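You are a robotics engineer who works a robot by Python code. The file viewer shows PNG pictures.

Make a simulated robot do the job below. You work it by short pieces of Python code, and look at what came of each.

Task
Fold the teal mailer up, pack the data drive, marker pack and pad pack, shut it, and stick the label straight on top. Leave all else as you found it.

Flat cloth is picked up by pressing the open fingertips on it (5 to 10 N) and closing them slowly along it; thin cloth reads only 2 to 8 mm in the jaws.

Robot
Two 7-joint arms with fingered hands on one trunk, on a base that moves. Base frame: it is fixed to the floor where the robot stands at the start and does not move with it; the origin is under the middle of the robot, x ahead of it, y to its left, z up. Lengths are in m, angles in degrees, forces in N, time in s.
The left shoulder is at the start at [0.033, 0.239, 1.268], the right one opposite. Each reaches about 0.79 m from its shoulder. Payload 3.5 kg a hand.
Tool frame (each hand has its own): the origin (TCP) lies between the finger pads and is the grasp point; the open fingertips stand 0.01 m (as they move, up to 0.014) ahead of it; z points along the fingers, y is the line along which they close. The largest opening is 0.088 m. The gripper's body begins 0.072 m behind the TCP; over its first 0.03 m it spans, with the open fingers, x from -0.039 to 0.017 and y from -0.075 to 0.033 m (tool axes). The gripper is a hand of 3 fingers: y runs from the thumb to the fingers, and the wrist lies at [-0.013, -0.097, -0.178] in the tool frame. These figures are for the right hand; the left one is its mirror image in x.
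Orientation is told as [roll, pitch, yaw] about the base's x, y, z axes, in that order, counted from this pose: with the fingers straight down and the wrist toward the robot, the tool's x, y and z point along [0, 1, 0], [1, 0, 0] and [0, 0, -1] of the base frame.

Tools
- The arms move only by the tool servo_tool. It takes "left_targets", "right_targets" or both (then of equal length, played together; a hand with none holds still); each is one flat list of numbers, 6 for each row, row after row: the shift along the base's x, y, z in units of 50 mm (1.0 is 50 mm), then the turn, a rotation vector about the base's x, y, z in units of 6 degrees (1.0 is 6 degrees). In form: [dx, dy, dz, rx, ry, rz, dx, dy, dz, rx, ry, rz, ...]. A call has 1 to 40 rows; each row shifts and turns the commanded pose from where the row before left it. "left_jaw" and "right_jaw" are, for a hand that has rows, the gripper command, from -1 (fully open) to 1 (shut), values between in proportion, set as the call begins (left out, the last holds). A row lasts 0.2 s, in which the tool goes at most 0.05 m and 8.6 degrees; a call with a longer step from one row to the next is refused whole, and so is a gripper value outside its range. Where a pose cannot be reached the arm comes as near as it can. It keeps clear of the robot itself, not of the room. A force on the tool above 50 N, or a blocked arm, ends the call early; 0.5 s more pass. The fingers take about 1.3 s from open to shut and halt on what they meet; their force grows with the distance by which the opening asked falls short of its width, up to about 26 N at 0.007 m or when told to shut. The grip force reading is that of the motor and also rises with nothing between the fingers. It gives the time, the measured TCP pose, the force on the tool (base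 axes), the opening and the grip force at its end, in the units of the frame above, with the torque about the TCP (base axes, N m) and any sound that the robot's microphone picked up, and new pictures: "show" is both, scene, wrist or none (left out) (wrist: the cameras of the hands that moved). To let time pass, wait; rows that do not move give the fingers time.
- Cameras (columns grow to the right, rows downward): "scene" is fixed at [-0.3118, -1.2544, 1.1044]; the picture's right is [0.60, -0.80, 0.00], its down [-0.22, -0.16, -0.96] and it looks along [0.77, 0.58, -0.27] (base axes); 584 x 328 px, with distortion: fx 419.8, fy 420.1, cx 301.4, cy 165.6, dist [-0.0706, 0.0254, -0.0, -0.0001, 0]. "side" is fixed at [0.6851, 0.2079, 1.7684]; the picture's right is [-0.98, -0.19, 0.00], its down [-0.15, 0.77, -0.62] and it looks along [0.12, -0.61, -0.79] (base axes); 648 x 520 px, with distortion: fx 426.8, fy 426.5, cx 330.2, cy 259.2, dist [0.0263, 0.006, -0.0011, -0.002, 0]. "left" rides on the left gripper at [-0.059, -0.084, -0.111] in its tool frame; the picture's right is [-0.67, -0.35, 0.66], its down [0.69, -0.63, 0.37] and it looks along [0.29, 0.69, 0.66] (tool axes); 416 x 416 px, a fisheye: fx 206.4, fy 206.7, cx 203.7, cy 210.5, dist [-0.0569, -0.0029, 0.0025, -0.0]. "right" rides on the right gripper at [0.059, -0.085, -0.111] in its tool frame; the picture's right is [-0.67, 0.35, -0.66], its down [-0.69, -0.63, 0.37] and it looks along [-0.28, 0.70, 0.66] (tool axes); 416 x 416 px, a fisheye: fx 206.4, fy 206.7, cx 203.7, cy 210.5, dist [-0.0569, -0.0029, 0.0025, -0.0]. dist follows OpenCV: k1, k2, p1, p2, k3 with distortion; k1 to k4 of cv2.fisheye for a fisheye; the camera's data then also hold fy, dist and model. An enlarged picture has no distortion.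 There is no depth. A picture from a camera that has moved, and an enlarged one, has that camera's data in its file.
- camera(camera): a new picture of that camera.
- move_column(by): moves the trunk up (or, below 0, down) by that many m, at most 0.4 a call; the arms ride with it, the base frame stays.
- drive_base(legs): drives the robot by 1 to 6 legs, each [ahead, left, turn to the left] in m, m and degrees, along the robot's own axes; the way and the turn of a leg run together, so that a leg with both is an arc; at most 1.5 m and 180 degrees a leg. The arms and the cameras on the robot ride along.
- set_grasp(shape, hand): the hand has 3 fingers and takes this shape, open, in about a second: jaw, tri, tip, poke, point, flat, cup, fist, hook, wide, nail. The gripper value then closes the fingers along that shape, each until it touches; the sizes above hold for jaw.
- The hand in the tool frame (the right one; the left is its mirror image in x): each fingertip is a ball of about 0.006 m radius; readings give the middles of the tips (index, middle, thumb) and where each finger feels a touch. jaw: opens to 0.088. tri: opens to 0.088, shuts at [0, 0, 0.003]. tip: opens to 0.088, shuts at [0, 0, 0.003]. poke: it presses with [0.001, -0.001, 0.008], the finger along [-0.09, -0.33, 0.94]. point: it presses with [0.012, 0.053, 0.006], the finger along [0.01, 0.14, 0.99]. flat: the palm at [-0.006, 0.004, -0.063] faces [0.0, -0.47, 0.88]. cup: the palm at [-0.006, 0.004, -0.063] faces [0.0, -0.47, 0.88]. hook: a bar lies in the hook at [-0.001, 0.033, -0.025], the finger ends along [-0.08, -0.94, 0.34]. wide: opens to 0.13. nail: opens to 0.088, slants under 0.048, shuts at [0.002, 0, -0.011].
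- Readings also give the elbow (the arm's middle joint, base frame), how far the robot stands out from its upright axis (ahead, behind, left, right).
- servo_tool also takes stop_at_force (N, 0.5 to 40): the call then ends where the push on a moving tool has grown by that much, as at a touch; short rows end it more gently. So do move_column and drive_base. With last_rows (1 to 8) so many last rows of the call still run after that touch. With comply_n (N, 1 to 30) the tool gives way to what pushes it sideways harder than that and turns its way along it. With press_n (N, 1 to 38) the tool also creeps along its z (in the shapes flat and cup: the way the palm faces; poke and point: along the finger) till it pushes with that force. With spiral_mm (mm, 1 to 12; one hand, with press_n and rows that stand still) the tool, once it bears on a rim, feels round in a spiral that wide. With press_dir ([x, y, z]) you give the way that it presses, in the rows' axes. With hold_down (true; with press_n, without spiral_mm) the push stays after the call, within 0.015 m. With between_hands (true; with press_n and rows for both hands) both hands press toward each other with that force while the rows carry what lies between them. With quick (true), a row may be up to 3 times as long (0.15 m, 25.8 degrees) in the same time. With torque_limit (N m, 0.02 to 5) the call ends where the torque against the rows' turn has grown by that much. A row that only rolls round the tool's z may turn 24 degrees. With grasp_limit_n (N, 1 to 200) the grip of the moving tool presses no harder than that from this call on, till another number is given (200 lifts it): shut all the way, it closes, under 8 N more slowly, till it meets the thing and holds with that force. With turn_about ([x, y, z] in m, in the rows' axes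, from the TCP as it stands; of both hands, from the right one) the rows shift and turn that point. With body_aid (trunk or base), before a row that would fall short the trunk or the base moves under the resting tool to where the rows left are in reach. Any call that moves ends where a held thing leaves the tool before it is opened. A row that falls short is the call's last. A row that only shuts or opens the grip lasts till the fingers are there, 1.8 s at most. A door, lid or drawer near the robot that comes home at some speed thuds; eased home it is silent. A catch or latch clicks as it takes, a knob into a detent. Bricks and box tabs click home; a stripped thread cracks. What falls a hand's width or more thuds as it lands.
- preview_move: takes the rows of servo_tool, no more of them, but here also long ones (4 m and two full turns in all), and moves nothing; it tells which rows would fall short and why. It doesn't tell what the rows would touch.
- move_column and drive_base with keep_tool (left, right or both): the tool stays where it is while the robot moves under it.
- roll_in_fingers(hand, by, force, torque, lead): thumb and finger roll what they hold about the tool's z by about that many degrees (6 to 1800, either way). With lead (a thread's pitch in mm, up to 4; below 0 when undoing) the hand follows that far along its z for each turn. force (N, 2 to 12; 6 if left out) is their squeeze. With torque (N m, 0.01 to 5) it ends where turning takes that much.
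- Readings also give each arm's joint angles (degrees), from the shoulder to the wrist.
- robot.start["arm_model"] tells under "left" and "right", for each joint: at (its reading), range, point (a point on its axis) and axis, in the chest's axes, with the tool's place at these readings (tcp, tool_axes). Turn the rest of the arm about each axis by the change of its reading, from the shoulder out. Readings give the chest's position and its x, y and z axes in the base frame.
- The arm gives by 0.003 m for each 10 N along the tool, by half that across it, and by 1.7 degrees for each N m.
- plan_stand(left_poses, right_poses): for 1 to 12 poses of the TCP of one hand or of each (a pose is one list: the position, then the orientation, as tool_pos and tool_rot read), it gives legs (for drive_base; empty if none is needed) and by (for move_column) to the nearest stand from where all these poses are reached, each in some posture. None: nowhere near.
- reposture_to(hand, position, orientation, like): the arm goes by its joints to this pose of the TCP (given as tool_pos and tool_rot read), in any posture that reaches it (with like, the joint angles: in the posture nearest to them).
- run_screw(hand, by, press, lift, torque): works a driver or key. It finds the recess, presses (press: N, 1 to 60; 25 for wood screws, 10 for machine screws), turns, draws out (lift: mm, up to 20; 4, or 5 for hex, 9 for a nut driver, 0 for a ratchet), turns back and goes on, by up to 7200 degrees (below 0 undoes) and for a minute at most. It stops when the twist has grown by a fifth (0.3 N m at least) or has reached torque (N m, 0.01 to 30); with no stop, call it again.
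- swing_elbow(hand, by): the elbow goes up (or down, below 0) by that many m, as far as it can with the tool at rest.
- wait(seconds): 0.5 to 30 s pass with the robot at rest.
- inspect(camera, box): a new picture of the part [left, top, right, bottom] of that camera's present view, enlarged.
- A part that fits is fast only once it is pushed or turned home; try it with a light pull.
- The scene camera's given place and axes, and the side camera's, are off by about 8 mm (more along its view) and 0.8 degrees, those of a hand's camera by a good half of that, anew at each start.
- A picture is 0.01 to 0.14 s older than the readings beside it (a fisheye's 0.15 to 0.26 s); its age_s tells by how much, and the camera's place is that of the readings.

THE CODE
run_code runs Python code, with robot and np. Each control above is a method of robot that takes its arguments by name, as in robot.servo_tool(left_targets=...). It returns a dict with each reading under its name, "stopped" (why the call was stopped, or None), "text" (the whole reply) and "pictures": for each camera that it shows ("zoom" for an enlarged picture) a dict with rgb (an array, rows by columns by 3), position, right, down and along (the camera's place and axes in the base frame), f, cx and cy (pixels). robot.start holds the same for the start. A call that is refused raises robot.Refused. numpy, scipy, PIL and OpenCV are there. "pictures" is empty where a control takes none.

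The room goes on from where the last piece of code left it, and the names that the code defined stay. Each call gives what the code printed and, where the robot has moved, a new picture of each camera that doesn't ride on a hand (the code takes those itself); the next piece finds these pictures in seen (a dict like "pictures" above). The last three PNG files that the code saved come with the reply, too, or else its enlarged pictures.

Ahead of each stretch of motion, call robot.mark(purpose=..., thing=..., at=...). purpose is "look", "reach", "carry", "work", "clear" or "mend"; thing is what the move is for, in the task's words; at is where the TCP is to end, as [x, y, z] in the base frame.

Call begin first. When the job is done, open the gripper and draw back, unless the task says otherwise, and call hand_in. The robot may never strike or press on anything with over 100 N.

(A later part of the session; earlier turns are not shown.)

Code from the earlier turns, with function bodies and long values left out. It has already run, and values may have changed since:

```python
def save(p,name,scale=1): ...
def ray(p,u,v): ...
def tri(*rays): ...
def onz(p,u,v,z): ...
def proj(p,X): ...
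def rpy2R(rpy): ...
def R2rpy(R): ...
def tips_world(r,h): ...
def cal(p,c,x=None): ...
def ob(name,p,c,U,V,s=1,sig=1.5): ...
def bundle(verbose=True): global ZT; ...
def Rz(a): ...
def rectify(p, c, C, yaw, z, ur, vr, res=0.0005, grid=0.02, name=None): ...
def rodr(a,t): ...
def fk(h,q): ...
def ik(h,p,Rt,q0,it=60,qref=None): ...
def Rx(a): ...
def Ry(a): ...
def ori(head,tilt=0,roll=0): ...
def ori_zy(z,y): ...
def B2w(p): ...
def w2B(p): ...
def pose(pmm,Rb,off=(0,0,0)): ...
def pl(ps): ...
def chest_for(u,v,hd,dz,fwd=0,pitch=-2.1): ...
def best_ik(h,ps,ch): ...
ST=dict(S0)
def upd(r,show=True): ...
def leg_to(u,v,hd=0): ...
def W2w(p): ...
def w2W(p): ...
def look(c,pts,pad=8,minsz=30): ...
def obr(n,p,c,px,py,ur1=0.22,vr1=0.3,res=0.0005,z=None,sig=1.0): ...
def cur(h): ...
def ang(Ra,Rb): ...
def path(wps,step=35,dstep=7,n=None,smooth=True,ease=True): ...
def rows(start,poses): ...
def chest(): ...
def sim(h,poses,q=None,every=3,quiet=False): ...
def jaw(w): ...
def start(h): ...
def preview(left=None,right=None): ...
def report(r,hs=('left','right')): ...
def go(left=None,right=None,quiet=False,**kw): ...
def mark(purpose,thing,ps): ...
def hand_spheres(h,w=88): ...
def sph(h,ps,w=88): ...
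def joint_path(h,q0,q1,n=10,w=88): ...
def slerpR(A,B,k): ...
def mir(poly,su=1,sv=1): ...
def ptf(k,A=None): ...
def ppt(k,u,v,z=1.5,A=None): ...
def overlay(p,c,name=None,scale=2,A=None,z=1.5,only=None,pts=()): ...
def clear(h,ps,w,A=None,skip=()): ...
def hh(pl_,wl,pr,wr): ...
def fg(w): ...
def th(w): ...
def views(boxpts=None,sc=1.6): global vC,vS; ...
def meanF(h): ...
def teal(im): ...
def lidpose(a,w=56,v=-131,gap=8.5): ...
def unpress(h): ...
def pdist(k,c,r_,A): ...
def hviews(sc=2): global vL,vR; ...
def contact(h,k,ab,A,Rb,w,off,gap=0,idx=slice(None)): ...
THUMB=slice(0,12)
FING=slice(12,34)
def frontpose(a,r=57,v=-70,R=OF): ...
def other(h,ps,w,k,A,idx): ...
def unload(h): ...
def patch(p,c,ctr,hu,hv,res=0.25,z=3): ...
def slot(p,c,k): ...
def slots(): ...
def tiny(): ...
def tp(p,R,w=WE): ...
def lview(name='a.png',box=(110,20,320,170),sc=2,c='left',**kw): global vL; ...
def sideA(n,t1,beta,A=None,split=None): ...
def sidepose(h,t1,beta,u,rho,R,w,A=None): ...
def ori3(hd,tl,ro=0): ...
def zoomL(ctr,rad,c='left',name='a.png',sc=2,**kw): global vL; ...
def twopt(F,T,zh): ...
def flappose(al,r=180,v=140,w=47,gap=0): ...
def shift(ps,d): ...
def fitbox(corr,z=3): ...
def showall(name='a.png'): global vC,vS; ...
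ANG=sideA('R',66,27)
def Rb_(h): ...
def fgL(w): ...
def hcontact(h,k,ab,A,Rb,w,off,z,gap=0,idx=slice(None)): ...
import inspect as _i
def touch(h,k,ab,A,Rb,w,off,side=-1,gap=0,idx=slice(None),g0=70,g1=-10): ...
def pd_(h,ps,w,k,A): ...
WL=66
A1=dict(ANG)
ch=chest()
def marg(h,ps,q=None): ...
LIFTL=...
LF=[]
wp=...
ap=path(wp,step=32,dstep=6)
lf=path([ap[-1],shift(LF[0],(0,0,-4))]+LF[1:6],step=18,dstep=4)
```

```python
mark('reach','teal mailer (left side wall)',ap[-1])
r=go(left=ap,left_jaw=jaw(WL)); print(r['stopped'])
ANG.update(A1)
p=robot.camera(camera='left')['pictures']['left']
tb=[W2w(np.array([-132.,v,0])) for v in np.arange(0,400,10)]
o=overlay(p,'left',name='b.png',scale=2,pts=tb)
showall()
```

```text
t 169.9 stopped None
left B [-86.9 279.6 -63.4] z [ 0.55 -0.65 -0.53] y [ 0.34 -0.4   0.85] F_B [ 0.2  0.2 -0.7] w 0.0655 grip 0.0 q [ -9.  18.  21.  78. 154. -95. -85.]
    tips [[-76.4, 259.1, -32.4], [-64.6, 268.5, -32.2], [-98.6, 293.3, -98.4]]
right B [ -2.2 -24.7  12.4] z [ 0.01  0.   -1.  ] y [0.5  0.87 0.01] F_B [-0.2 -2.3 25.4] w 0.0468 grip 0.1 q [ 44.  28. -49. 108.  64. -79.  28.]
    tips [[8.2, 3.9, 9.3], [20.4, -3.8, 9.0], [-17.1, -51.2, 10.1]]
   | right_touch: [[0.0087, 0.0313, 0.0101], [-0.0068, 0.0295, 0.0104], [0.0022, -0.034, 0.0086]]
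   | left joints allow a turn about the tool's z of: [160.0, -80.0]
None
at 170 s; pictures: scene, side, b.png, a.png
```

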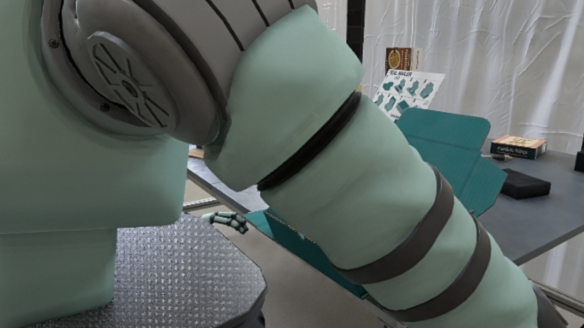

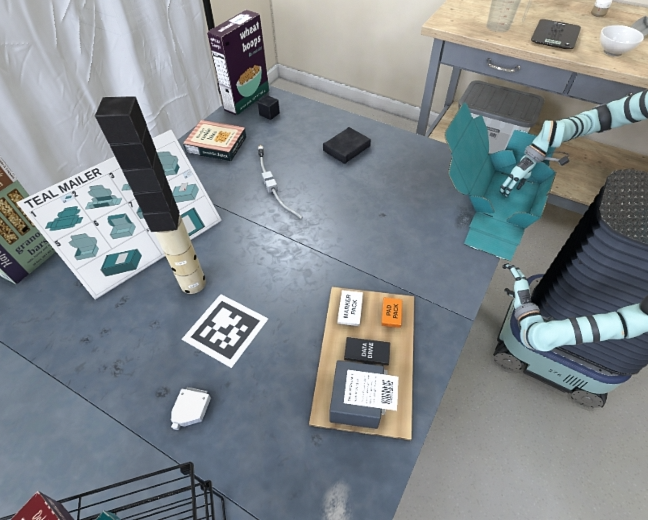

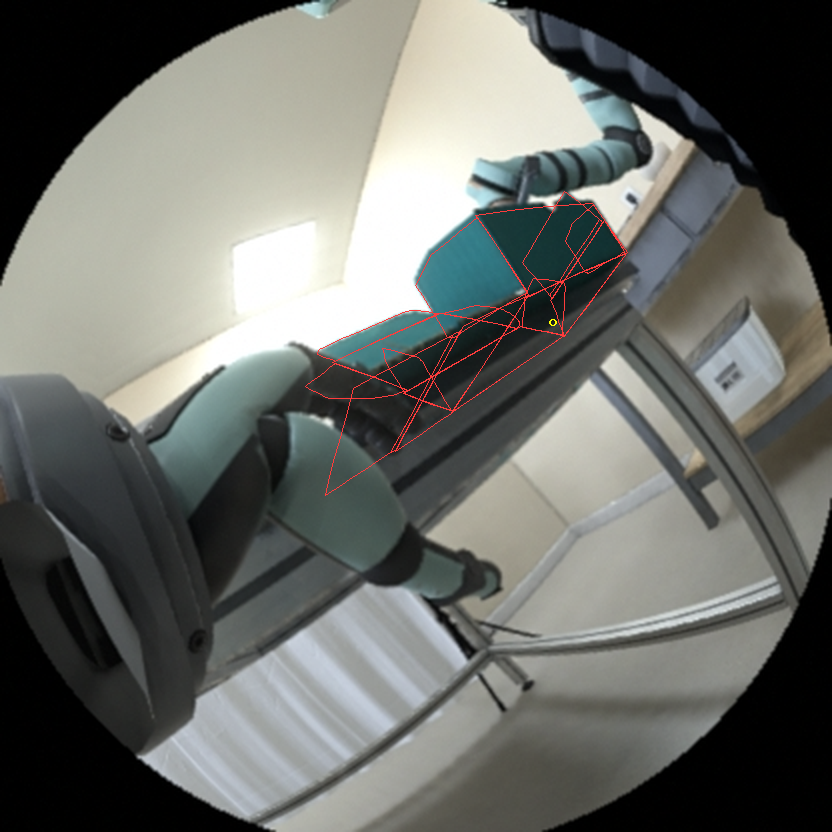

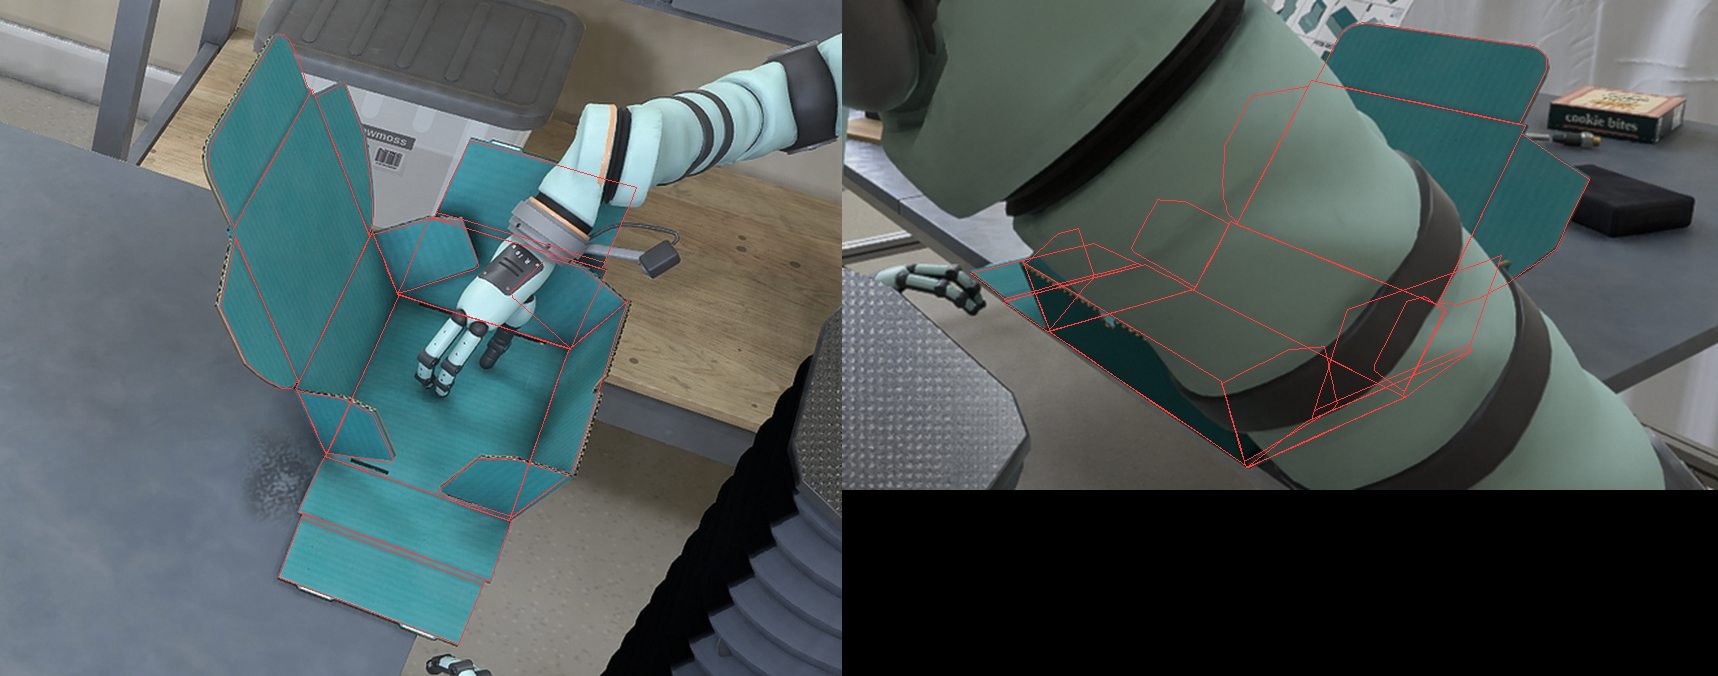

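```python
ANG['front']=67
lf=path([cur('left'),shift(LF[0],(-1,0,-4)),shift(LF[1],(-2,-1,0)),LF[2],LF[3]],step=18,dstep=4); print(len(lf))
print([clear('left',p,WL,A1).get('table') for p in lf[:6]])
mark('work','teal mailer (raise left side wall)',lf[-1])
r=go(left=lf); print(r['stopped'])
ANG.update(sideA('L',45,0,ANG))
showall()
```

```text
11
[(9, 23), (7, 23), (6, 23), (6, 23), (15, 23), (26, 23)]
t 172.6 stopped None
left B [-70.2 245.8  59.9] z [ 0.32 -0.68 -0.66] y [ 0.45 -0.5   0.74] F_B [ 0.4  0.7 -0.4] w 0.0659 grip 0.1 q [-13.  30.  17. 109. 140. -76. -55.]
    tips [[-57.0, 222.0, 87.2], [-43.8, 227.9, 84.8], [-86.7, 263.4, 28.8]]
right B [ -2.  -24.2  12.4] z [ 0.01  0.   -1.  ] y [0.5  0.87 0.01] F_B [-0.4 -1.3 26. ] w 0.0472 grip 0.1 q [ 44.  28. -49. 108.  64. -79.  28.]
    tips [[8.6, 4.2, 9.6], [19.5, -4.0, 9.8], [-17.1, -50.5, 9.2]]
   | left_touch: [[-0.0103, 0.0461, -0.0087], -, -]
   | right_touch: [[0.0089, 0.0316, 0.0111], [-0.0067, 0.0297, 0.0093], [0.0033, -0.0342, 0.0094]]
   | left joints allow a turn about the tool's z of: [200.0, -50.0]
None
at 173 s; pictures: scene, side, a.png
```

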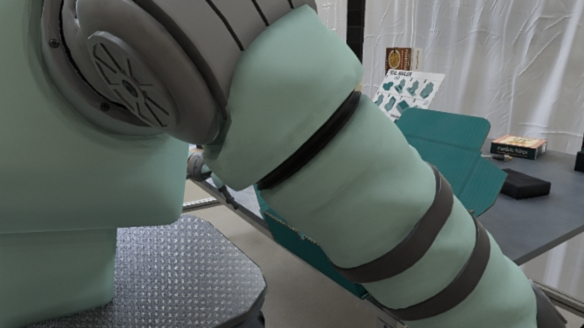

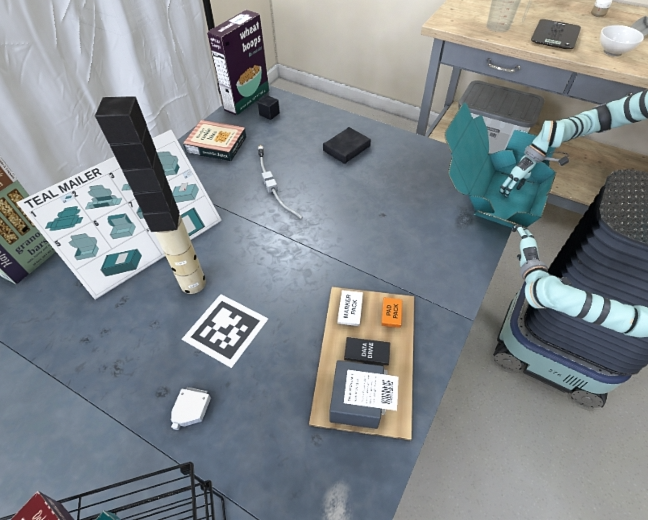

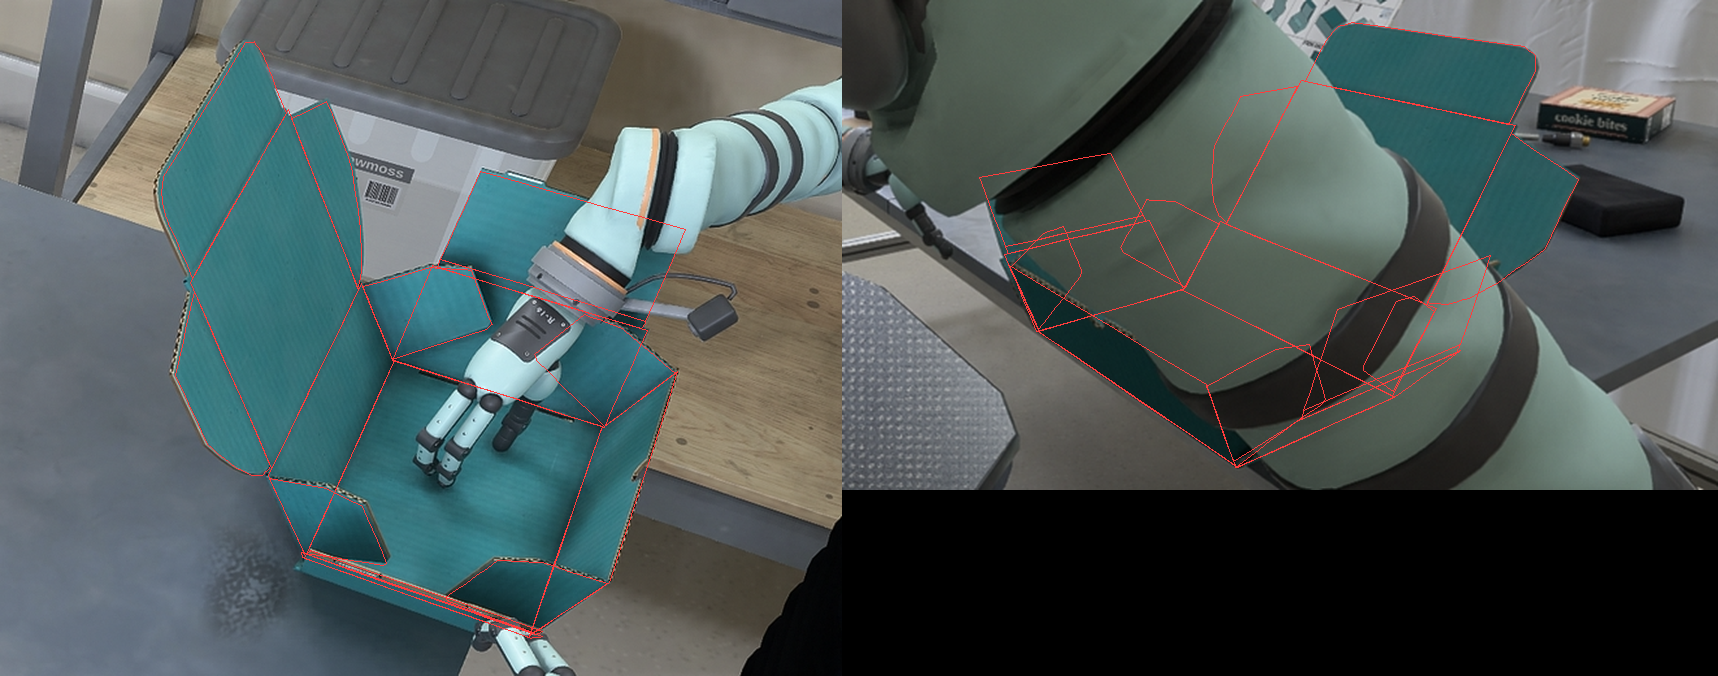

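```python
lf=path([cur('left'),shift(LF[4],(0,0,-1)),shift(LF[5],(0,0,-1)),LF[6]],step=16,dstep=4); print(len(lf))
mark('work','teal mailer (raise left side wall)',lf[-1])
r=go(left=lf+[lf[-1]]*2); print(r['stopped'], meanF('left'))
ANG.update(sideA('L',87,25,ANG)); ANG.update(fearL=88,bearL=88)
p=robot.camera(camera='left')['pictures']['left']
o=overlay(p,'left',name='b.png',scale=2)
showall()
```

```text
12
t 175.9 stopped None
left B [-71.2 125.6 115.2] z [ 0.13 -0.66 -0.74] y [ 0.63 -0.52  0.58] F_B [-0.1  0.8 -0.5] w 0.0679 grip 0.1 q [ -8.  40.   0. 132. 104. -53. -14.]
    tips [[-49.7, 100.1, 136.0], [-39.1, 107.2, 131.6], [-95.5, 143.9, 90.2]]
right B [ -1.9 -24.5  12.6] z [ 0.01  0.   -1.  ] y [0.5  0.87 0.01] F_B [-1.1 -2.5 22.8] w 0.0467 grip 0.2 q [ 44.  28. -49. 108.  64. -79.  28.]
    tips [[8.0, 2.9, 9.8], [20.5, -2.5, 9.2], [-17.0, -50.8, 9.4]]
   | left_mean force: [0.31, 1.71, -0.08]
   | left_touch: [[-0.0091, 0.0436, 0.0091], -, -]
   | right_mean force: [-2.27, -1.88, 22.72]
   | right_touch: [[0.0083, 0.0308, 0.0096], [-0.0061, 0.0294, 0.01], [0.003, -0.0339, 0.0108]]
   | left joints allow a turn about the tool's z of: [230.0, -30.0]
None [-0.2248  1.7233 -0.08  ]
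at 176 s; pictures: scene, side, b.png, a.png
```

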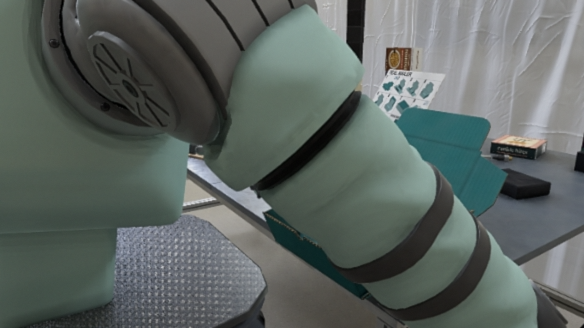

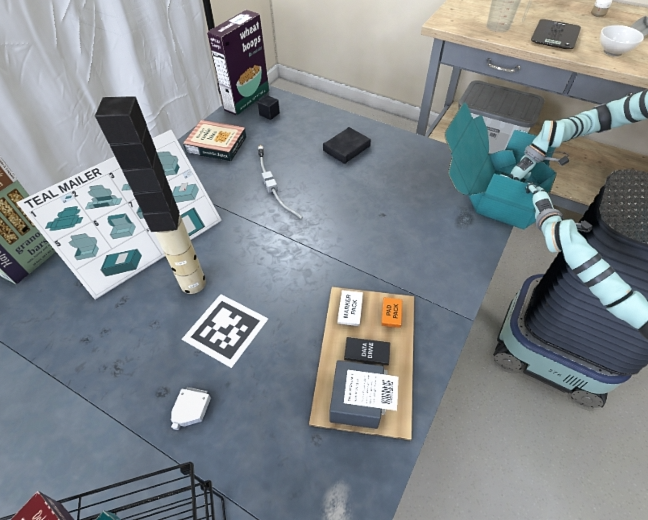

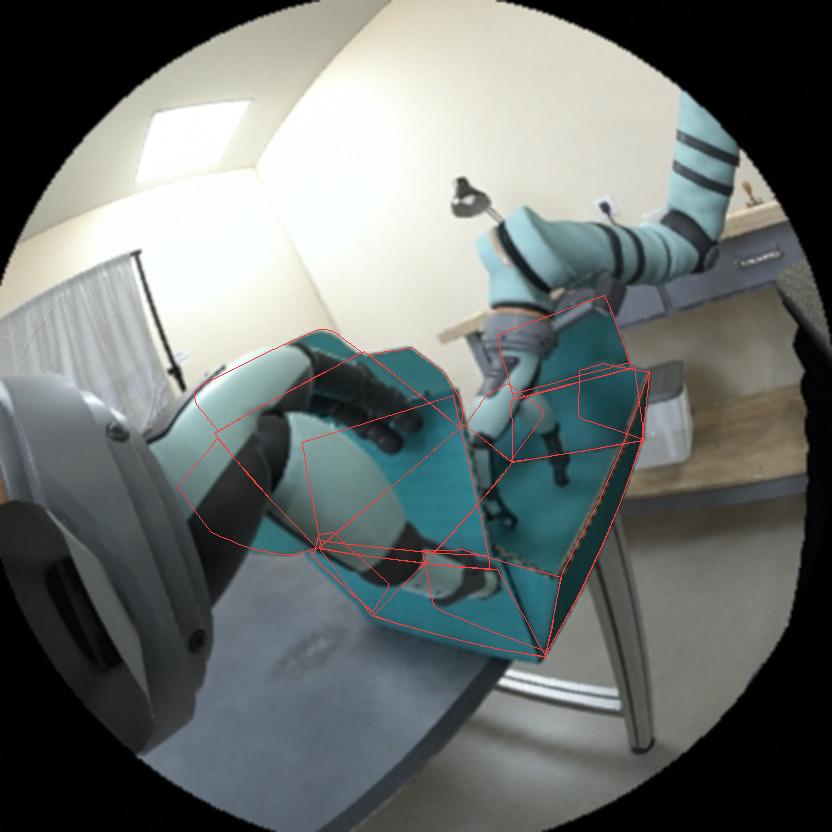

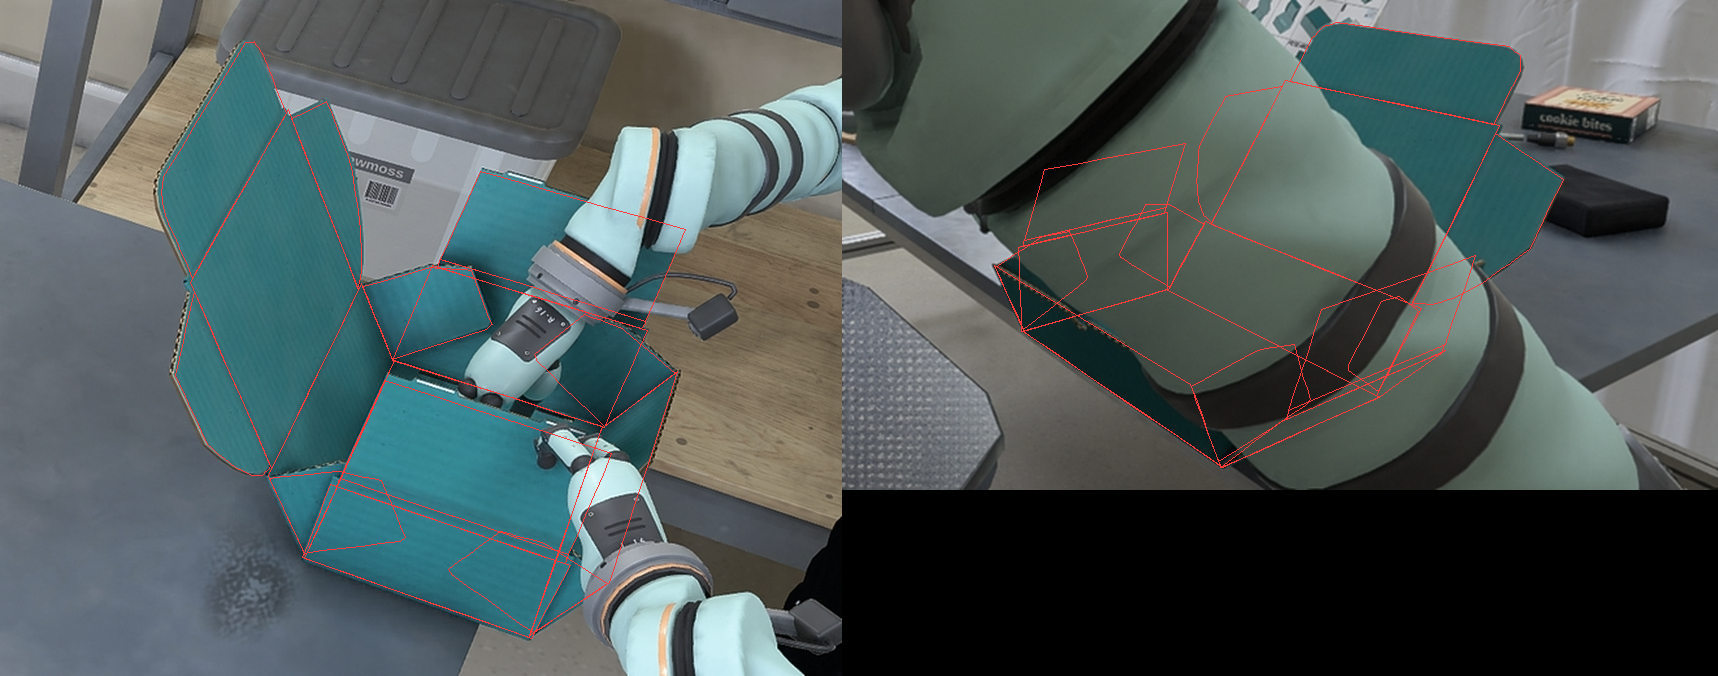

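```python
A1=dict(ANG); A1.update(fearL=92,bearL=95,back=53)
PC=[]
for t1,be,u,rho,hd,tl,ro in [(91,40,-44,55,-44,31,-22),(92,56,-43,55,-48,26,-20)]:
    o=sidepose('left',t1,be,u,rho,ori3(hd,tl,ro),WL,A1)
    ps=o[0]; PC.append(ps); A2=sideA('L',t1,be,A1); c,_=sph('left',ps,WL)
    print(t1,be,np.round(w2B(ps[0])),o[1:],np.round(c[[12,23,0]]).tolist(),clear('left',ps,WL,A2,skip=('inL',)),hh(ps,WL,cur('right'),47),clear('right',cur('right'),47,A2,skip=('base',)))
sim('left',PC,every=1)
```

```text
91 40 [-70. 107. 109.] (np.float64(7.0), 0, array([-50., 255.])) [[-50.0, 79.0, 128.0], [-39.0, 86.0, 123.0], [-94.0, 129.0, 87.0]] {'fearL': (16, 0), 'outL': (17, 0), 'front': (19, 0)} 95 {'table': (4, 12), 'inR': (35, 47), 'fearR': (37, 44)}
92 56 [-68.  94.  99.] (np.float64(6.0), 0, array([-49., 255.])) [[-49.0, 64.0, 115.0], [-38.0, 71.0, 111.0], [-92.0, 119.0, 80.0]] {'fearL': (5, 0), 'outL': (9, 0), 'front': (11, 0)} 76 {'table': (4, 12), 'inR': (35, 47), 'fearR': (37, 44)}
left 0 e0.000 m10 [ -2.  42.  -5. 134.  95. -54.  -5.] elbowB [-377.  418.  130.]
left 1 e0.000 m11 [  3.  45. -10. 133.  91. -57.   2.] elbowB [-347.  423.  134.]
at 176 s; pictures: none, as the robot has not moved
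```

```python
lf=path([cur('left')]+PC,step=10,dstep=3); print(len(lf))
mark('work','teal mailer (crease top of left side wall)',lf[-1])
r=go(left=lf+[lf[-1]]*2); print(r['stopped'], meanF('left'))
ANG.update(sideA('L',92,56,ANG)); ANG.update(fearL=92,bearL=98,back=53)
p=robot.camera(camera='left')['pictures']['left']
o=overlay(p,'left',name='b.png',scale=2)
showall()
```

```text
6
t 177.8 stopped None
left B [-69.4  94.9  98.9] z [ 0.02 -0.53 -0.84] y [ 0.6  -0.67  0.44] F_B [-1.   1.7  1.6] w 0.0674 grip 0.0 q [  3.  43.  -9. 133.  92. -60.   1.]
    tips [[-49.7, 64.3, 113.6], [-38.7, 71.8, 110.6], [-92.8, 119.4, 79.0]]
right B [ -2.1 -24.2  12.3] z [ 0.01  0.   -1.  ] y [0.5  0.87 0.01] F_B [-1.6 -1.  22.7] w 0.0472 grip 0.1 q [ 44.  28. -49. 108.  64. -79.  28.]
    tips [[8.0, 5.5, 9.9], [20.2, -2.1, 8.8], [-16.8, -49.3, 10.5]]
   | left_mean force: [-0.37, 1.09, 2.08]
   | left_touch: [[-0.0087, 0.0428, 0.0095], [0.0059, 0.04, 0.0101], -]
   | right_mean force: [-1.56, -0.82, 22.37]
   | right_touch: [[0.009, 0.0318, 0.0094], [-0.0071, 0.0291, 0.0099], [0.003, -0.0341, 0.0083]]
   | left joints allow a turn about the tool's z of: [250.0, -30.0]
None [-0.684   0.9258  2.08  ]
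at 178 s; pictures: scene, side, b.png, a.png
```

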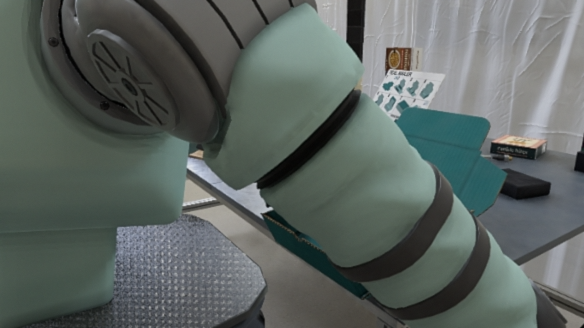

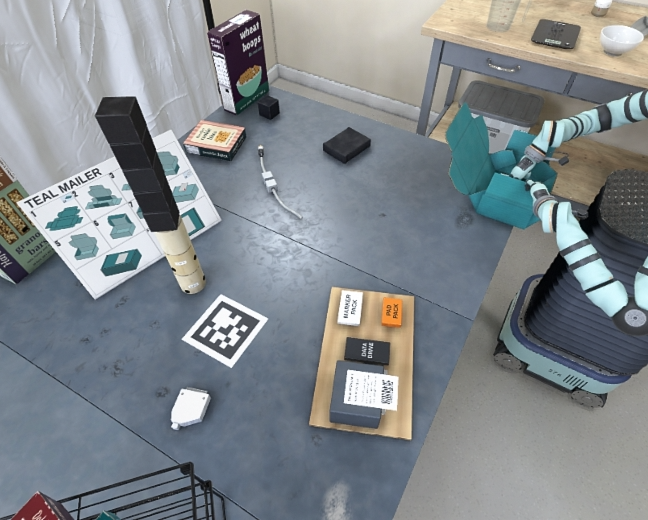

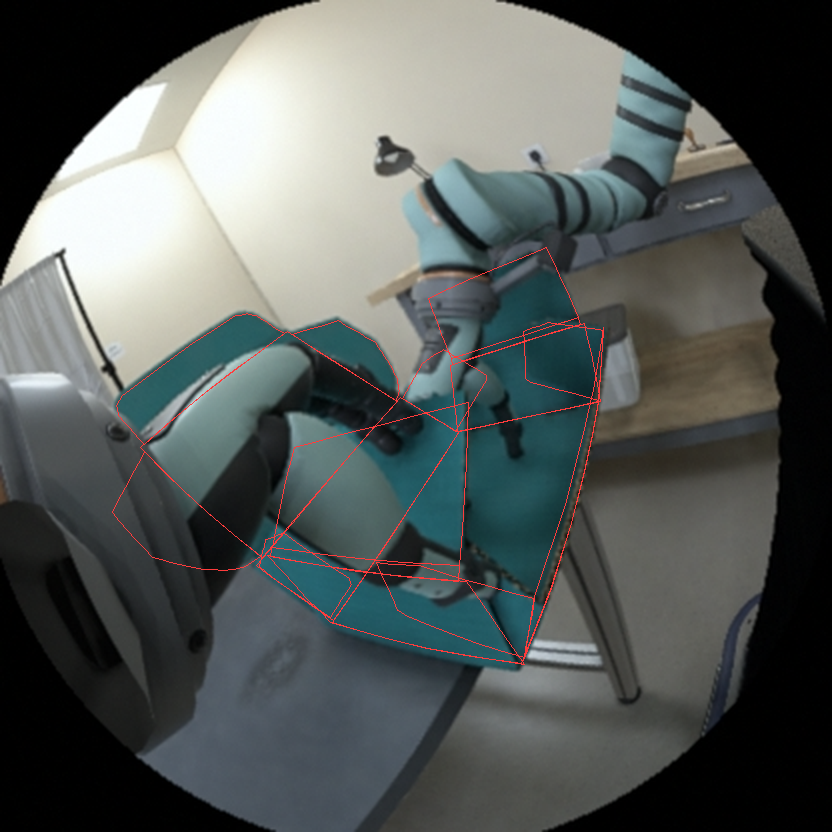

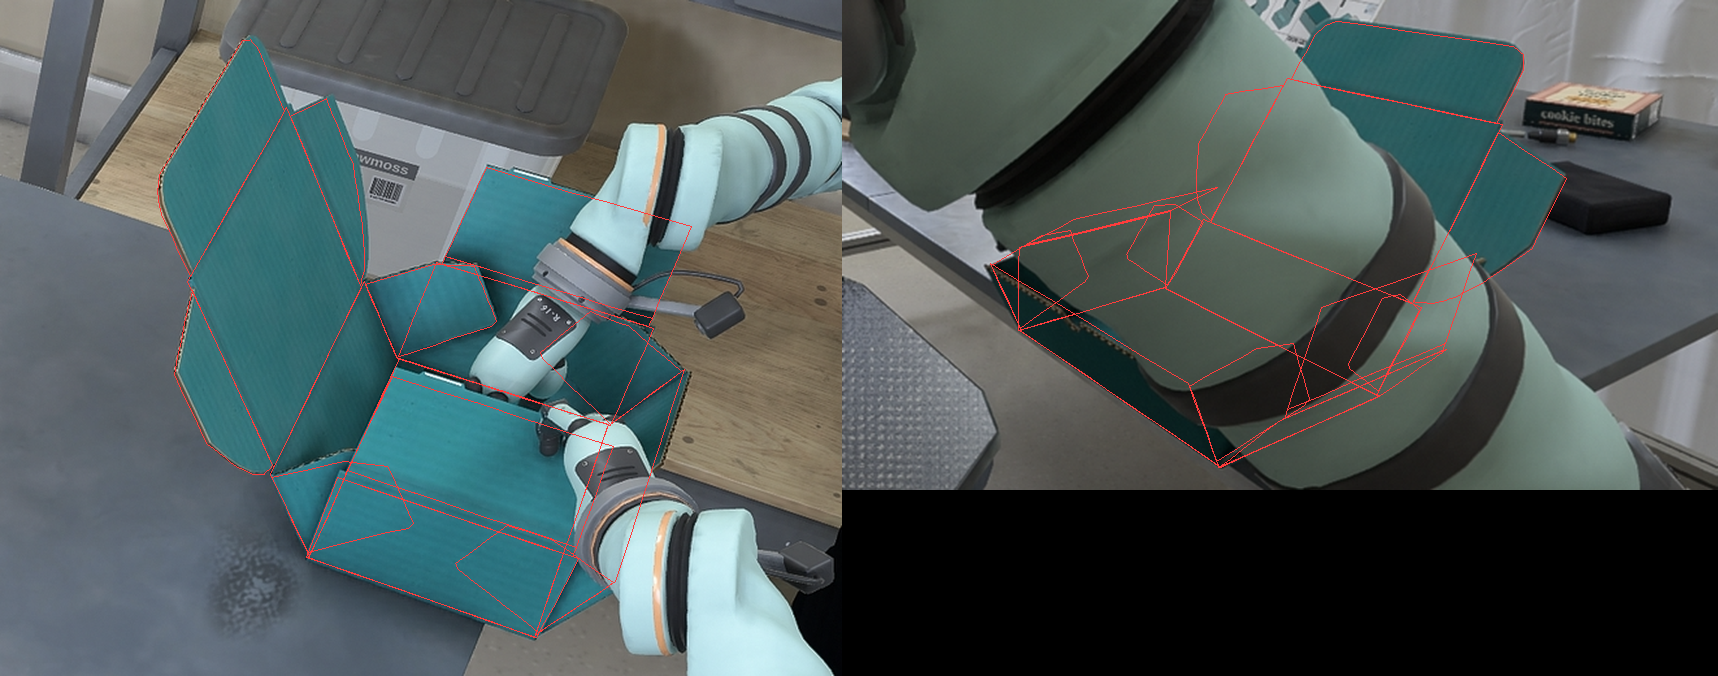

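```python
from scipy.optimize import brentq
def two(h,F,T,zh,w):
    f=np.array(fgL(w) if h=='left' else fg(w),float); t=np.array(th(w),float)
    a=(f-t)/np.linalg.norm(f-t); bz=np.array([0,0,1.])-a*a[2]; bz/=np.linalg.norm(bz)
    d=(np.array(F,float)-T); d/=np.linalg.norm(d); zz=np.array(zh,float)-d*np.dot(zh,d); zz/=np.linalg.norm(zz)
    Rb=np.c_[np.cross(d,zz),d,zz]@np.c_[np.cross(a,bz),a,bz].T
    return pose(tuple(T),Rb,tuple(t))
def roll2(h,t1,be,rho,T,zh,w,A):
    n='L' if h=='left' else 'R'; s_=1 if h=='left' else -1
    A2=sideA(n,t1,be,A); T=np.array(T,float)
    f=np.array(fgL(w) if h=='left' else fg(w),float); D=np.linalg.norm(f-np.array(th(w)))
    g=7.5
    for it in range(8):
        F0=np.array(ppt('in'+n,0,s_*(196.3+rho),1.5-g,A2),float)
        du2=D*D-(F0[1]-T[1])**2-(F0[2]-T[2])**2
        F0[0]=T[0]+np.sqrt(max(du2,1))
        ps=two(h,F0,T,zh,w)
        dd=pd_(h,ps,w,'in'+n,A2)[FING]; g-=dd.min()
    return ps,F0,A2,int(np.argmin(dd))+12
WL2=78
A0=dict(ANG); A0.update(back=91.5,bearR=91,bearL=88,fearL=88)
S=[(58,28,55,(-112,188,68),(0.45,-0.45,-0.77),66),(72,33,55,(-117,150,66),(0.5,-0.35,-0.8),66),(83,38,54,(-118,122,62),(0.5,-0.3,-0.8),66),(84,40,53,(-117,104,59),(0.5,-0.3,-0.8),66),
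   (84,40,53,(-100,104,57),(0.5,-0.3,-0.8),78),(84,40,54,(-87,104,54),(0.5,-0.3,-0.8),88),(91,55,55,(-87,104,50),(0.4,-0.3,-0.85),88),(91,75,55,(-87,104,46),(0.3,-0.3,-0.9),88),(90,95,55,(-87,105,42),(0.2,-0.25,-0.95),88),(89,115,54,(-87,107,40),(0.15,-0.2,-0.95),88)]
R2=[]
for t1,be,rho,T,zh,fr in S:
    A=dict(A0); A['front']=fr
    ps,F,A2,i=roll2('left',t1,be,rho,T,zh,WL2,A); R2.append(ps)
    print(t1,be,np.round(w2B(ps[0])),'F',np.round(F),i,'thumb-front',pd_('left',ps,WL2,'front',A2)[THUMB].min().round(1),clear('left',ps,WL2,A2,skip=('inL','front')),other('left',ps,WL2,'inL',A2,FING))
sim('left',R2,every=1)
```

```text
58 28 [-78. 181.  98.] F [-41. 174. 123.] 12 thumb-front 66.9 {'outL': (40, 0), 'spL': (42, 0), 'fearL': (60, 12)} (37, 34)
72 33 [-89. 144. 102.] F [-57. 137. 133.] 12 thumb-front 30.1 {'fearL': (30, 0), 'outL': (34, 0), 'spL': (38, 0)} (39, 0)
83 38 [-92. 114.  99.] F [-61. 106. 132.] 12 thumb-front 7.3 {'fearL': (9, 0), 'outL': (34, 0), 'spL': (39, 0)} (40, 0)
84 40 [-90. 103.  96.] F [-60. 102. 130.] 12 thumb-front 5.6 {'fearL': (10, 0), 'outL': (37, 0), 'spL': (43, 0)} (43, 0)
84 40 [-75. 103.  95.] F [-45. 102. 130.] 12 thumb-front 3.7 {'fearL': (9, 0), 'outL': (22, 0), 'spL': (30, 0)} (31, 0)
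84 40 [-65. 103.  94.] F [-38. 102. 131.] 12 thumb-front 1.1 {'fearL': (7, 0), 'outL': (14, 0), 'spL': (23, 1)} (24, 2)
91 55 [-63.  88.  86.] F [-35.  71. 117.] 12 thumb-front 1.1 {'fearL': (7, 0), 'outL': (8, 0), 'spL': (19, 2)} (20, 2)
91 75 [-58.  82.  74.] F [-27.  59.  97.] 12 thumb-front 1.1 {'fearL': (7, 1), 'outL': (8, 1), 'spL': (16, 4)} (17, 4)
90 95 [-54.  80.  63.] F [-19.  56.  78.] 23 thumb-front 1.1 {'fearL': (6, 1), 'outL': (7, 2), 'spL': (13, 5)} (13, 5)
89 115 [-51.  83.  54.] F [-13.  59.  62.] 23 thumb-front 1.1 {'fearL': (4, 3), 'outL': (6, 8), 'spL': (10, 8)} (10, 8)
left 0 e0.000 m2 [-26.  23.   4. 142.  67. -37.  -7.] elbowB [-514.  338.  122.]
left 1 e0.000 m1 [-31.  16.  -8. 143.  57. -21. -26.] elbowB [-544.  295.  124.]
left 2 e0.000 m2 [-32.  13. -15. 142.  51. -17. -32.] elbowB [-547.  274.  120.]
left 3 e0.000 m5 [-35.   5. -19. 139.  45. -11. -35.] elbowB [-560.  227.  124.]
left 4 e0.000 m7 [-31.   6. -19. 137.  45.  -8. -35.] elbowB [-544.  235.  112.]
left 5 e0.000 m11 [-27.  12. -20. 133.  45.   1. -37.] elbowB [-525.  269.  105.]
left 6 e0.000 m7 [-19.  20. -15. 137.  53. -26. -26.] elbowB [-483.  314.   95.]
left 7 e0.000 m6 [-11.  18. -12. 138.  53. -53.  -8.] elbowB [-443.  306.   78.]
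left 8 e0.000 m6 [ -4.  17. -12. 138.  51. -72.   8.] elbowB [-406.  302.   69.]
left 9 e0.000 m6 [  1.  17. -14. 138.  50. -87.  22.] elbowB [-374.  297.   64.]
at 178 s; pictures: none, as the robot has not moved
```

```python
print('trunk +80'); sim('left',[shift(p,(0,0,-80)) for p in R2],every=1)
print('base -60'); sim('left',[shift(p,(60,0,0)) for p in R2],every=1)
Ar0=dict(ANG); Ar0.update(sideA('L',58,28,ANG))
for hd,tl,ro in [(90,-10,20),(85,-15,15),(85,-20,20),(80,-15,25)]:
    print(hd,tl,ro); PS=[]
    for bk_,e_,w_ in [(53,80,26),(70,86,3),(91.5,91,3)]:
        A=dict(Ar0); A.update(back=bk_,bearR=e_)
        ps=pose(tuple(ppt('bearR',76.5+40,-(115+55),1.5,A)),ori3(hd,tl,ro),(0,0,3)); PS.append(ps)
        print('  ',np.round(w2B(ps[0])),np.round(ori3(hd,tl,ro)[:,2],2),clear('right',ps,w_,A,skip=('bearR',)),np.round(pd_('right',ps,w_,'bearR',A)[[0,4,7,8,9,10,11,12,17,22,23,28,33,34,35,39,40]]))
    sim('right',[shift(p,(0,0,-80)) for p in PS],every=1)
```

```text
trunk +80
left 0 e0.000 m17 [-26.  24.  -3. 127.  83. -24. -37.] elbowB [-516.  336.  122.]
left 1 e0.000 m18 [-30.  15. -10. 126. 106. -16. -83.] elbowB [-541.  287.  119.]
left 2 e0.000 m19 [-32.   6. -12. 125. 107. -20. -93.] elbowB [-547.  240.  115.]
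left 3 e0.000 m17 [ -35.   -6.  -12.  122.  116.  -23. -104.] elbowB [-554.  175.  122.]
left 4 e0.000 m16 [ -32.   -7.  -10.  120.  118.  -25. -106.] elbowB [-539.  171.  113.]
left 5 e0.000 m13 [ -30.  -10.   -6.  116.  126.  -33. -110.] elbowB [-526.  158.  106.]
left 6 e0.000 m23 [-17.  24. -21. 121.  93. -10. -76.] elbowB [-474.  331.   98.]
left 7 e0.000 m20 [-15.  14. -13. 124.  62. -40. -33.] elbowB [-463.  288.   79.]
left 8 e0.000 m19 [-10.  11. -12. 125.  52. -57. -14.] elbowB [-440.  272.   69.]
left 9 e0.000 m19 [ -6.   9. -13. 125.  45. -70.   1.] elbowB [-419.  261.   62.]
base -60
left 0 e0.000 m9 [-13.  24.   4. 135.  63. -42.   2.] elbowB [-448.  342.   94.]
left 1 e0.000 m8 [-18.  14.  -5. 136.  50. -29. -13.] elbowB [-479.  291.   86.]
left 2 e0.000 m8 [-19.  10. -11. 136.  43. -25. -18.] elbowB [-484.  268.   83.]
left 3 e0.000 m10 [-22.   0. -14. 134.  35. -19. -19.] elbowB [-500.  212.   86.]
left 4 e0.000 m13 [-19.   2. -13. 131.  34. -16. -19.] elbowB [-484.  223.   78.]
left 5 e0.000 m17 [-16.   7. -15. 127.  35.  -7. -21.] elbowB [-470.  249.   75.]
left 6 e0.000 m15 [ -6.  23. -15. 129.  45. -26. -12.] elbowB [-413.  332.   81.]
left 7 e0.000 m15 [  2.  25. -14. 129.  51. -49.   1.] elbowB [-369.  339.   79.]
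left 8 e0.000 m15 [  8.  25. -14. 129.  53. -67.  15.] elbowB [-333.  335.   78.]
left 9 e0.000 m17 [ 13.  25. -16. 127.  53. -81.  27.] elbowB [-304.  328.   80.]
90 -10 20
   [  58. -124.   69.] [-0.34 -0.16 -0.93] {'inR': (14, 8), 'spR': (16, 0), 'outR': (17, 0)} [10. 14. 25. 24. 32. 41. 50. 12. 30. 38.  9. 26. 32. 33. 39. 29. 36.]
   [  40. -118.   61.] [-0.34 -0.16 -0.93] {'dustR': (0, 45), 'inR': (20, 11), 'lid': (23, 44)} [-0.  6. 19. 18. 26. 36. 46.  0. 23. 35. -1. 21. 30. 29. 34. 26. 33.]
   [  22. -114.   43.] [-0.34 -0.16 -0.93] {'dustR': (-35, 44), 'lid': (-1, 41), 'inR': (5, 44)} [-0.  6. 15. 14. 22. 31. 40.  0. 23. 33. -1. 22. 26. 25. 29. 19. 22.]
right 0 e0.000 m44 [ 62.  28. -51.  61. 120. -98. -20.] elbowB [-111. -339.  212.]
right 1 e0.000 m46 [ 59.  29. -51.  67. 118. -97. -17.] elbowB [-121. -348.  200.]
right 2 e0.000 m50 [ 56.  29. -51.  70. 114. -95. -17.] elbowB [-133. -351.  186.]
85 -15 15
   [  58. -124.   69.] [-0.28 -0.23 -0.93] {'spR': (17, 0), 'inR': (17, 0), 'outR': (19, 0)} [ 9. 12. 24. 23. 31. 40. 50. 11. 31. 39.  7. 25. 33. 34. 39. 30. 37.]
   [  39. -118.   61.] [-0.28 -0.23 -0.93] {'dustR': (16, 44), 'outR': (24, 0), 'inR': (26, 11)} [-1.  5. 19. 18. 27. 37. 47.  1. 25. 37. -2. 20. 31. 30. 36. 27. 34.]
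   [  21. -113.   43.] [-0.28 -0.23 -0.93] {'dustR': (-42, 45), 'lid': (-5, 44), 'flap': (13, 46)} [-1.  4. 15. 14. 22. 32. 42.  0. 25. 34. -1. 22. 27. 27. 31. 22. 25.]
right 0 e0.000 m53 [ 61.  30. -52.  70. 111. -94. -11.] elbowB [-115. -351.  211.]
right 1 e0.000 m54 [ 59.  31. -53.  75. 109. -92.  -9.] elbowB [-124. -358.  202.]
right 2 e0.000 m54 [ 56.  31. -54.  77. 106. -90.  -8.] elbowB [-134. -361.  190.]
85 -20 20
   [  58. -124.   69.] [-0.37 -0.29 -0.88] {'spR': (18, 0), 'inR': (18, 0), 'outR': (20, 0)} [ 9. 11. 23. 22. 31. 40. 49. 11. 32. 39.  6. 25. 32. 33. 39. 29. 36.]
   [  40. -118.   61.] [-0.37 -0.29 -0.88] {'dustR': (4, 45), 'lid': (14, 44), 'flap': (23, 47)} [-1.  4. 17. 16. 25. 35. 46.  1. 26. 37. -3. 20. 30. 30. 35. 27. 32.]
   [  22. -113.   43.] [-0.37 -0.29 -0.88] {'dustR': (-37, 44), 'lid': (-14, 44), 'flap': (4, 46)} [-1.  2. 13. 12. 20. 30. 39.  0. 26. 35. -2. 22. 27. 27. 30. 20. 23.]
right 0 e0.000 m50 [  65.   27.  -54.   63.  114. -100.   -7.] elbowB [-104. -329.  218.]
right 1 e0.000 m51 [ 62.  28. -54.  68. 112. -99.  -4.] elbowB [-112. -338.  208.]
right 2 e0.000 m51 [ 59.  28. -55.  71. 109. -96.  -3.] elbowB [-122. -342.  196.]
80 -15 25
   [  59. -124.   69.] [-0.46 -0.16 -0.88] {'inR': (15, 8), 'spR': (17, 0), 'outR': (19, 0)} [ 9. 13. 24. 23. 32. 41. 50. 11. 29. 36.  6. 21. 28. 30. 37. 27. 34.]
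   [  40. -118.   60.] [-0.46 -0.16 -0.88] {'dustR': (-5, 45), 'lid': (18, 33), 'inR': (21, 11)} [-1.  6. 18. 17. 26. 36. 46.  1. 23. 33. -3. 16. 24. 27. 33. 23. 30.]
   [  22. -114.   43.] [-0.46 -0.16 -0.88] {'dustR': (-31, 44), 'lid': (-5, 40), 'back': (3, 33)} [-1.  5. 14. 13. 21. 30. 39.  1. 24. 31. -3. 18. 20. 22. 25. 13. 17.]
right 0 e0.000 m45 [ 63.  27. -51.  60. 119. -99.  -7.] elbowB [-110. -335.  212.]
right 1 e0.000 m48 [ 60.  28. -50.  65. 116. -97.  -5.] elbowB [-120. -344.  200.]
right 2 e0.000 m51 [ 56.  28. -51.  69. 113. -95.  -4.] elbowB [-131. -347.  186.]
at 178 s; pictures: none, as the robot has not moved
```

```python
for hd,tl,ro in [(90,-10,-20),(90,-18,-20),(90,-22,-28),(95,-22,-22),(80,-22,-22),(90,-28,-15)]:
    print(hd,tl,ro); PS=[]
    for bk_,e_,w_ in [(53,80,26),(70,86,3),(91.5,91,3)]:
        A=dict(Ar0); A.update(back=bk_,bearR=e_)
        ps=pose(tuple(ppt('bearR',76.5+40,-(115+55),1.5,A)),ori3(hd,tl,ro),(0,0,3)); PS.append(ps)
        print('  ',np.round(w2B(ps[0])),np.round(ori3(hd,tl,ro)[:,2],2),clear('right',ps,w_,A,skip=('bearR',)),np.round(pd_('right',ps,w_,'bearR',A)[[0,4,7,8,12,17,22,23,28,33]]),hh(R2[-1],WL2,ps,w_))
    sim('right',[shift(p,(0,0,-60)) for p in PS],every=2)
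```

```text
90 -10 -20
   [  56. -124.   69.] [ 0.34 -0.16 -0.93] {'inR': (14, 8), 'spR': (16, 0), 'outR': (17, 0)} [10. 12. 22. 21. 11. 31. 39. 10. 30. 38.] 137
   [  38. -118.   61.] [ 0.34 -0.16 -0.93] {'inR': (15, 48), 'outR': (24, 0), 'spR': (28, 3)} [-0.  6. 19. 18. -0. 23. 36. -0. 23. 38.] 128
   [  19. -114.   43.] [ 0.34 -0.16 -0.93] {'inR': (-3, 48), 'outR': (16, 0), 'spR': (25, 8)} [-0.  7. 20. 19. -0. 22. 36.  1. 23. 35.] 120
right 1 e0.000 m38 [ 48.  42. -52. 106.  74. -72. -18.] elbowB [-174. -421.  186.]
right 2 e0.000 m37 [ 45.  41. -53. 107.  70. -70. -17.] elbowB [-185. -420.  175.]
90 -18 -20
   [  56. -124.   69.] [ 0.34 -0.29 -0.89] {'inR': (17, 0), 'spR': (18, 0), 'outR': (19, 0)} [ 9.  9. 21. 20. 10. 32. 41. 10. 32. 41.] 133
   [  38. -118.   61.] [ 0.34 -0.29 -0.89] {'inR': (22, 48), 'outR': (25, 0), 'spR': (31, 2)} [-1.  4. 18. 17. -1. 25. 38.  0. 26. 40.] 122
   [  19. -113.   43.] [ 0.34 -0.29 -0.89] {'inR': (7, 48), 'outR': (17, 0), 'base': (27, 12)} [-1.  4. 19. 18. -1. 23. 37.  1. 26. 38.] 115
right 1 e0.000 m39 [ 52.  39. -56. 105.  73. -80. -11.] elbowB [-156. -405.  194.]
right 2 e0.000 m37 [ 49.  39. -58. 107.  69. -79.  -9.] elbowB [-166. -405.  182.]
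90 -22 -28
   [  56. -124.   68.] [ 0.47 -0.33 -0.82] {'inR': (18, 0), 'spR': (19, 0), 'outR': (20, 0)} [ 9.  8. 21. 20.  9. 32. 42. 10. 34. 42.] 130
   [  37. -118.   60.] [ 0.47 -0.33 -0.82] {'inR': (13, 48), 'outR': (25, 0), 'spR': (31, 1)} [-1.  2. 17. 16. -1. 25. 39.  1. 27. 41.] 120
   [  19. -113.   43.] [ 0.47 -0.33 -0.82] {'inR': (6, 48), 'outR': (17, 0), 'fearR': (22, 9)} [-1.  4. 19. 18. -2. 23. 37.  1. 27. 40.] 112
right 1 e0.000 m35 [ 51.  39. -58. 109.  63. -81.  -9.] elbowB [-160. -405.  189.]
right 2 e0.000 m34 [ 49.  38. -60. 110.  59. -81.  -8.] elbowB [-170. -404.  177.]
95 -22 -22
   [  56. -124.   69.] [ 0.4  -0.31 -0.86] {'inR': (18, 0), 'spR': (19, 0), 'outR': (21, 0)} [ 9.  8. 20. 19.  9. 31. 41. 10. 34. 42.] 132
   [  37. -118.   60.] [ 0.4  -0.31 -0.86] {'inR': (23, 48), 'outR': (25, 0), 'spR': (31, 1)} [-1.  3. 18. 17. -1. 24. 38.  1. 27. 41.] 122
   [  19. -113.   43.] [ 0.4  -0.31 -0.86] {'inR': (6, 48), 'outR': (17, 0), 'base': (27, 12)} [-1.  4. 19. 18. -2. 22. 36.  2. 27. 39.] 113
right 1 e0.000 m39 [ 53.  39. -58. 105.  73. -82. -15.] elbowB [-151. -402.  197.]
right 2 e0.000 m37 [ 51.  38. -60. 107.  69. -81. -13.] elbowB [-160. -402.  186.]
80 -22 -22
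   [  56. -123.   69.] [ 0.31 -0.41 -0.86] {'inR': (18, 0), 'spR': (19, 0), 'outR': (21, 0)} [ 8.  8. 20. 19.  9. 34. 43.  7. 31. 42.] 128
   [  38. -118.   60.] [ 0.31 -0.41 -0.86] {'outR': (25, 0), 'spR': (32, 0), 'inR': (32, 48)} [-1.  2. 17. 16. -0. 27. 41. -1. 26. 41.] 116
   [  20. -113.   43.] [ 0.31 -0.41 -0.86] {'outR': (17, 0), 'fearR': (26, 9), 'inR': (26, 48)} [-1.  3. 19. 18. -1. 26. 40. -1. 26. 38.] 109
right 1 e0.000 m38 [ 54.  37. -59. 106.  67. -88.   5.] elbowB [-148. -392.  193.]
right 2 e0.000 m37 [ 51.  36. -61. 107.  64. -87.   7.] elbowB [-157. -391.  182.]
90 -28 -15
   [  57. -123.   69.] [ 0.26 -0.45 -0.85] {'inR': (19, 0), 'spR': (20, 0), 'outR': (22, 0)} [ 8.  7. 20. 19.  8. 33. 44.  8. 33. 44.] 127
   [  38. -117.   60.] [ 0.26 -0.45 -0.85] {'outR': (26, 0), 'spR': (32, 0), 'inR': (33, 1)} [-1.  2. 18. 17. -1. 27. 41. -0. 28. 42.] 116
   [  20. -113.   43.] [ 0.26 -0.45 -0.85] {'outR': (18, 0), 'base': (26, 12), 'fearR': (29, 12)} [-1.  2. 17. 16. -2. 25. 40.  0. 28. 41.] 108
right 1 e0.000 m44 [ 60.  35. -62. 100.  80. -92.  -2.] elbowB [-126. -377.  211.]
right 2 e0.000 m43 [ 58.  35. -64. 101.  76. -91.   0.] elbowB [-133. -377.  201.]
at 178 s; pictures: none, as the robot has not moved
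```

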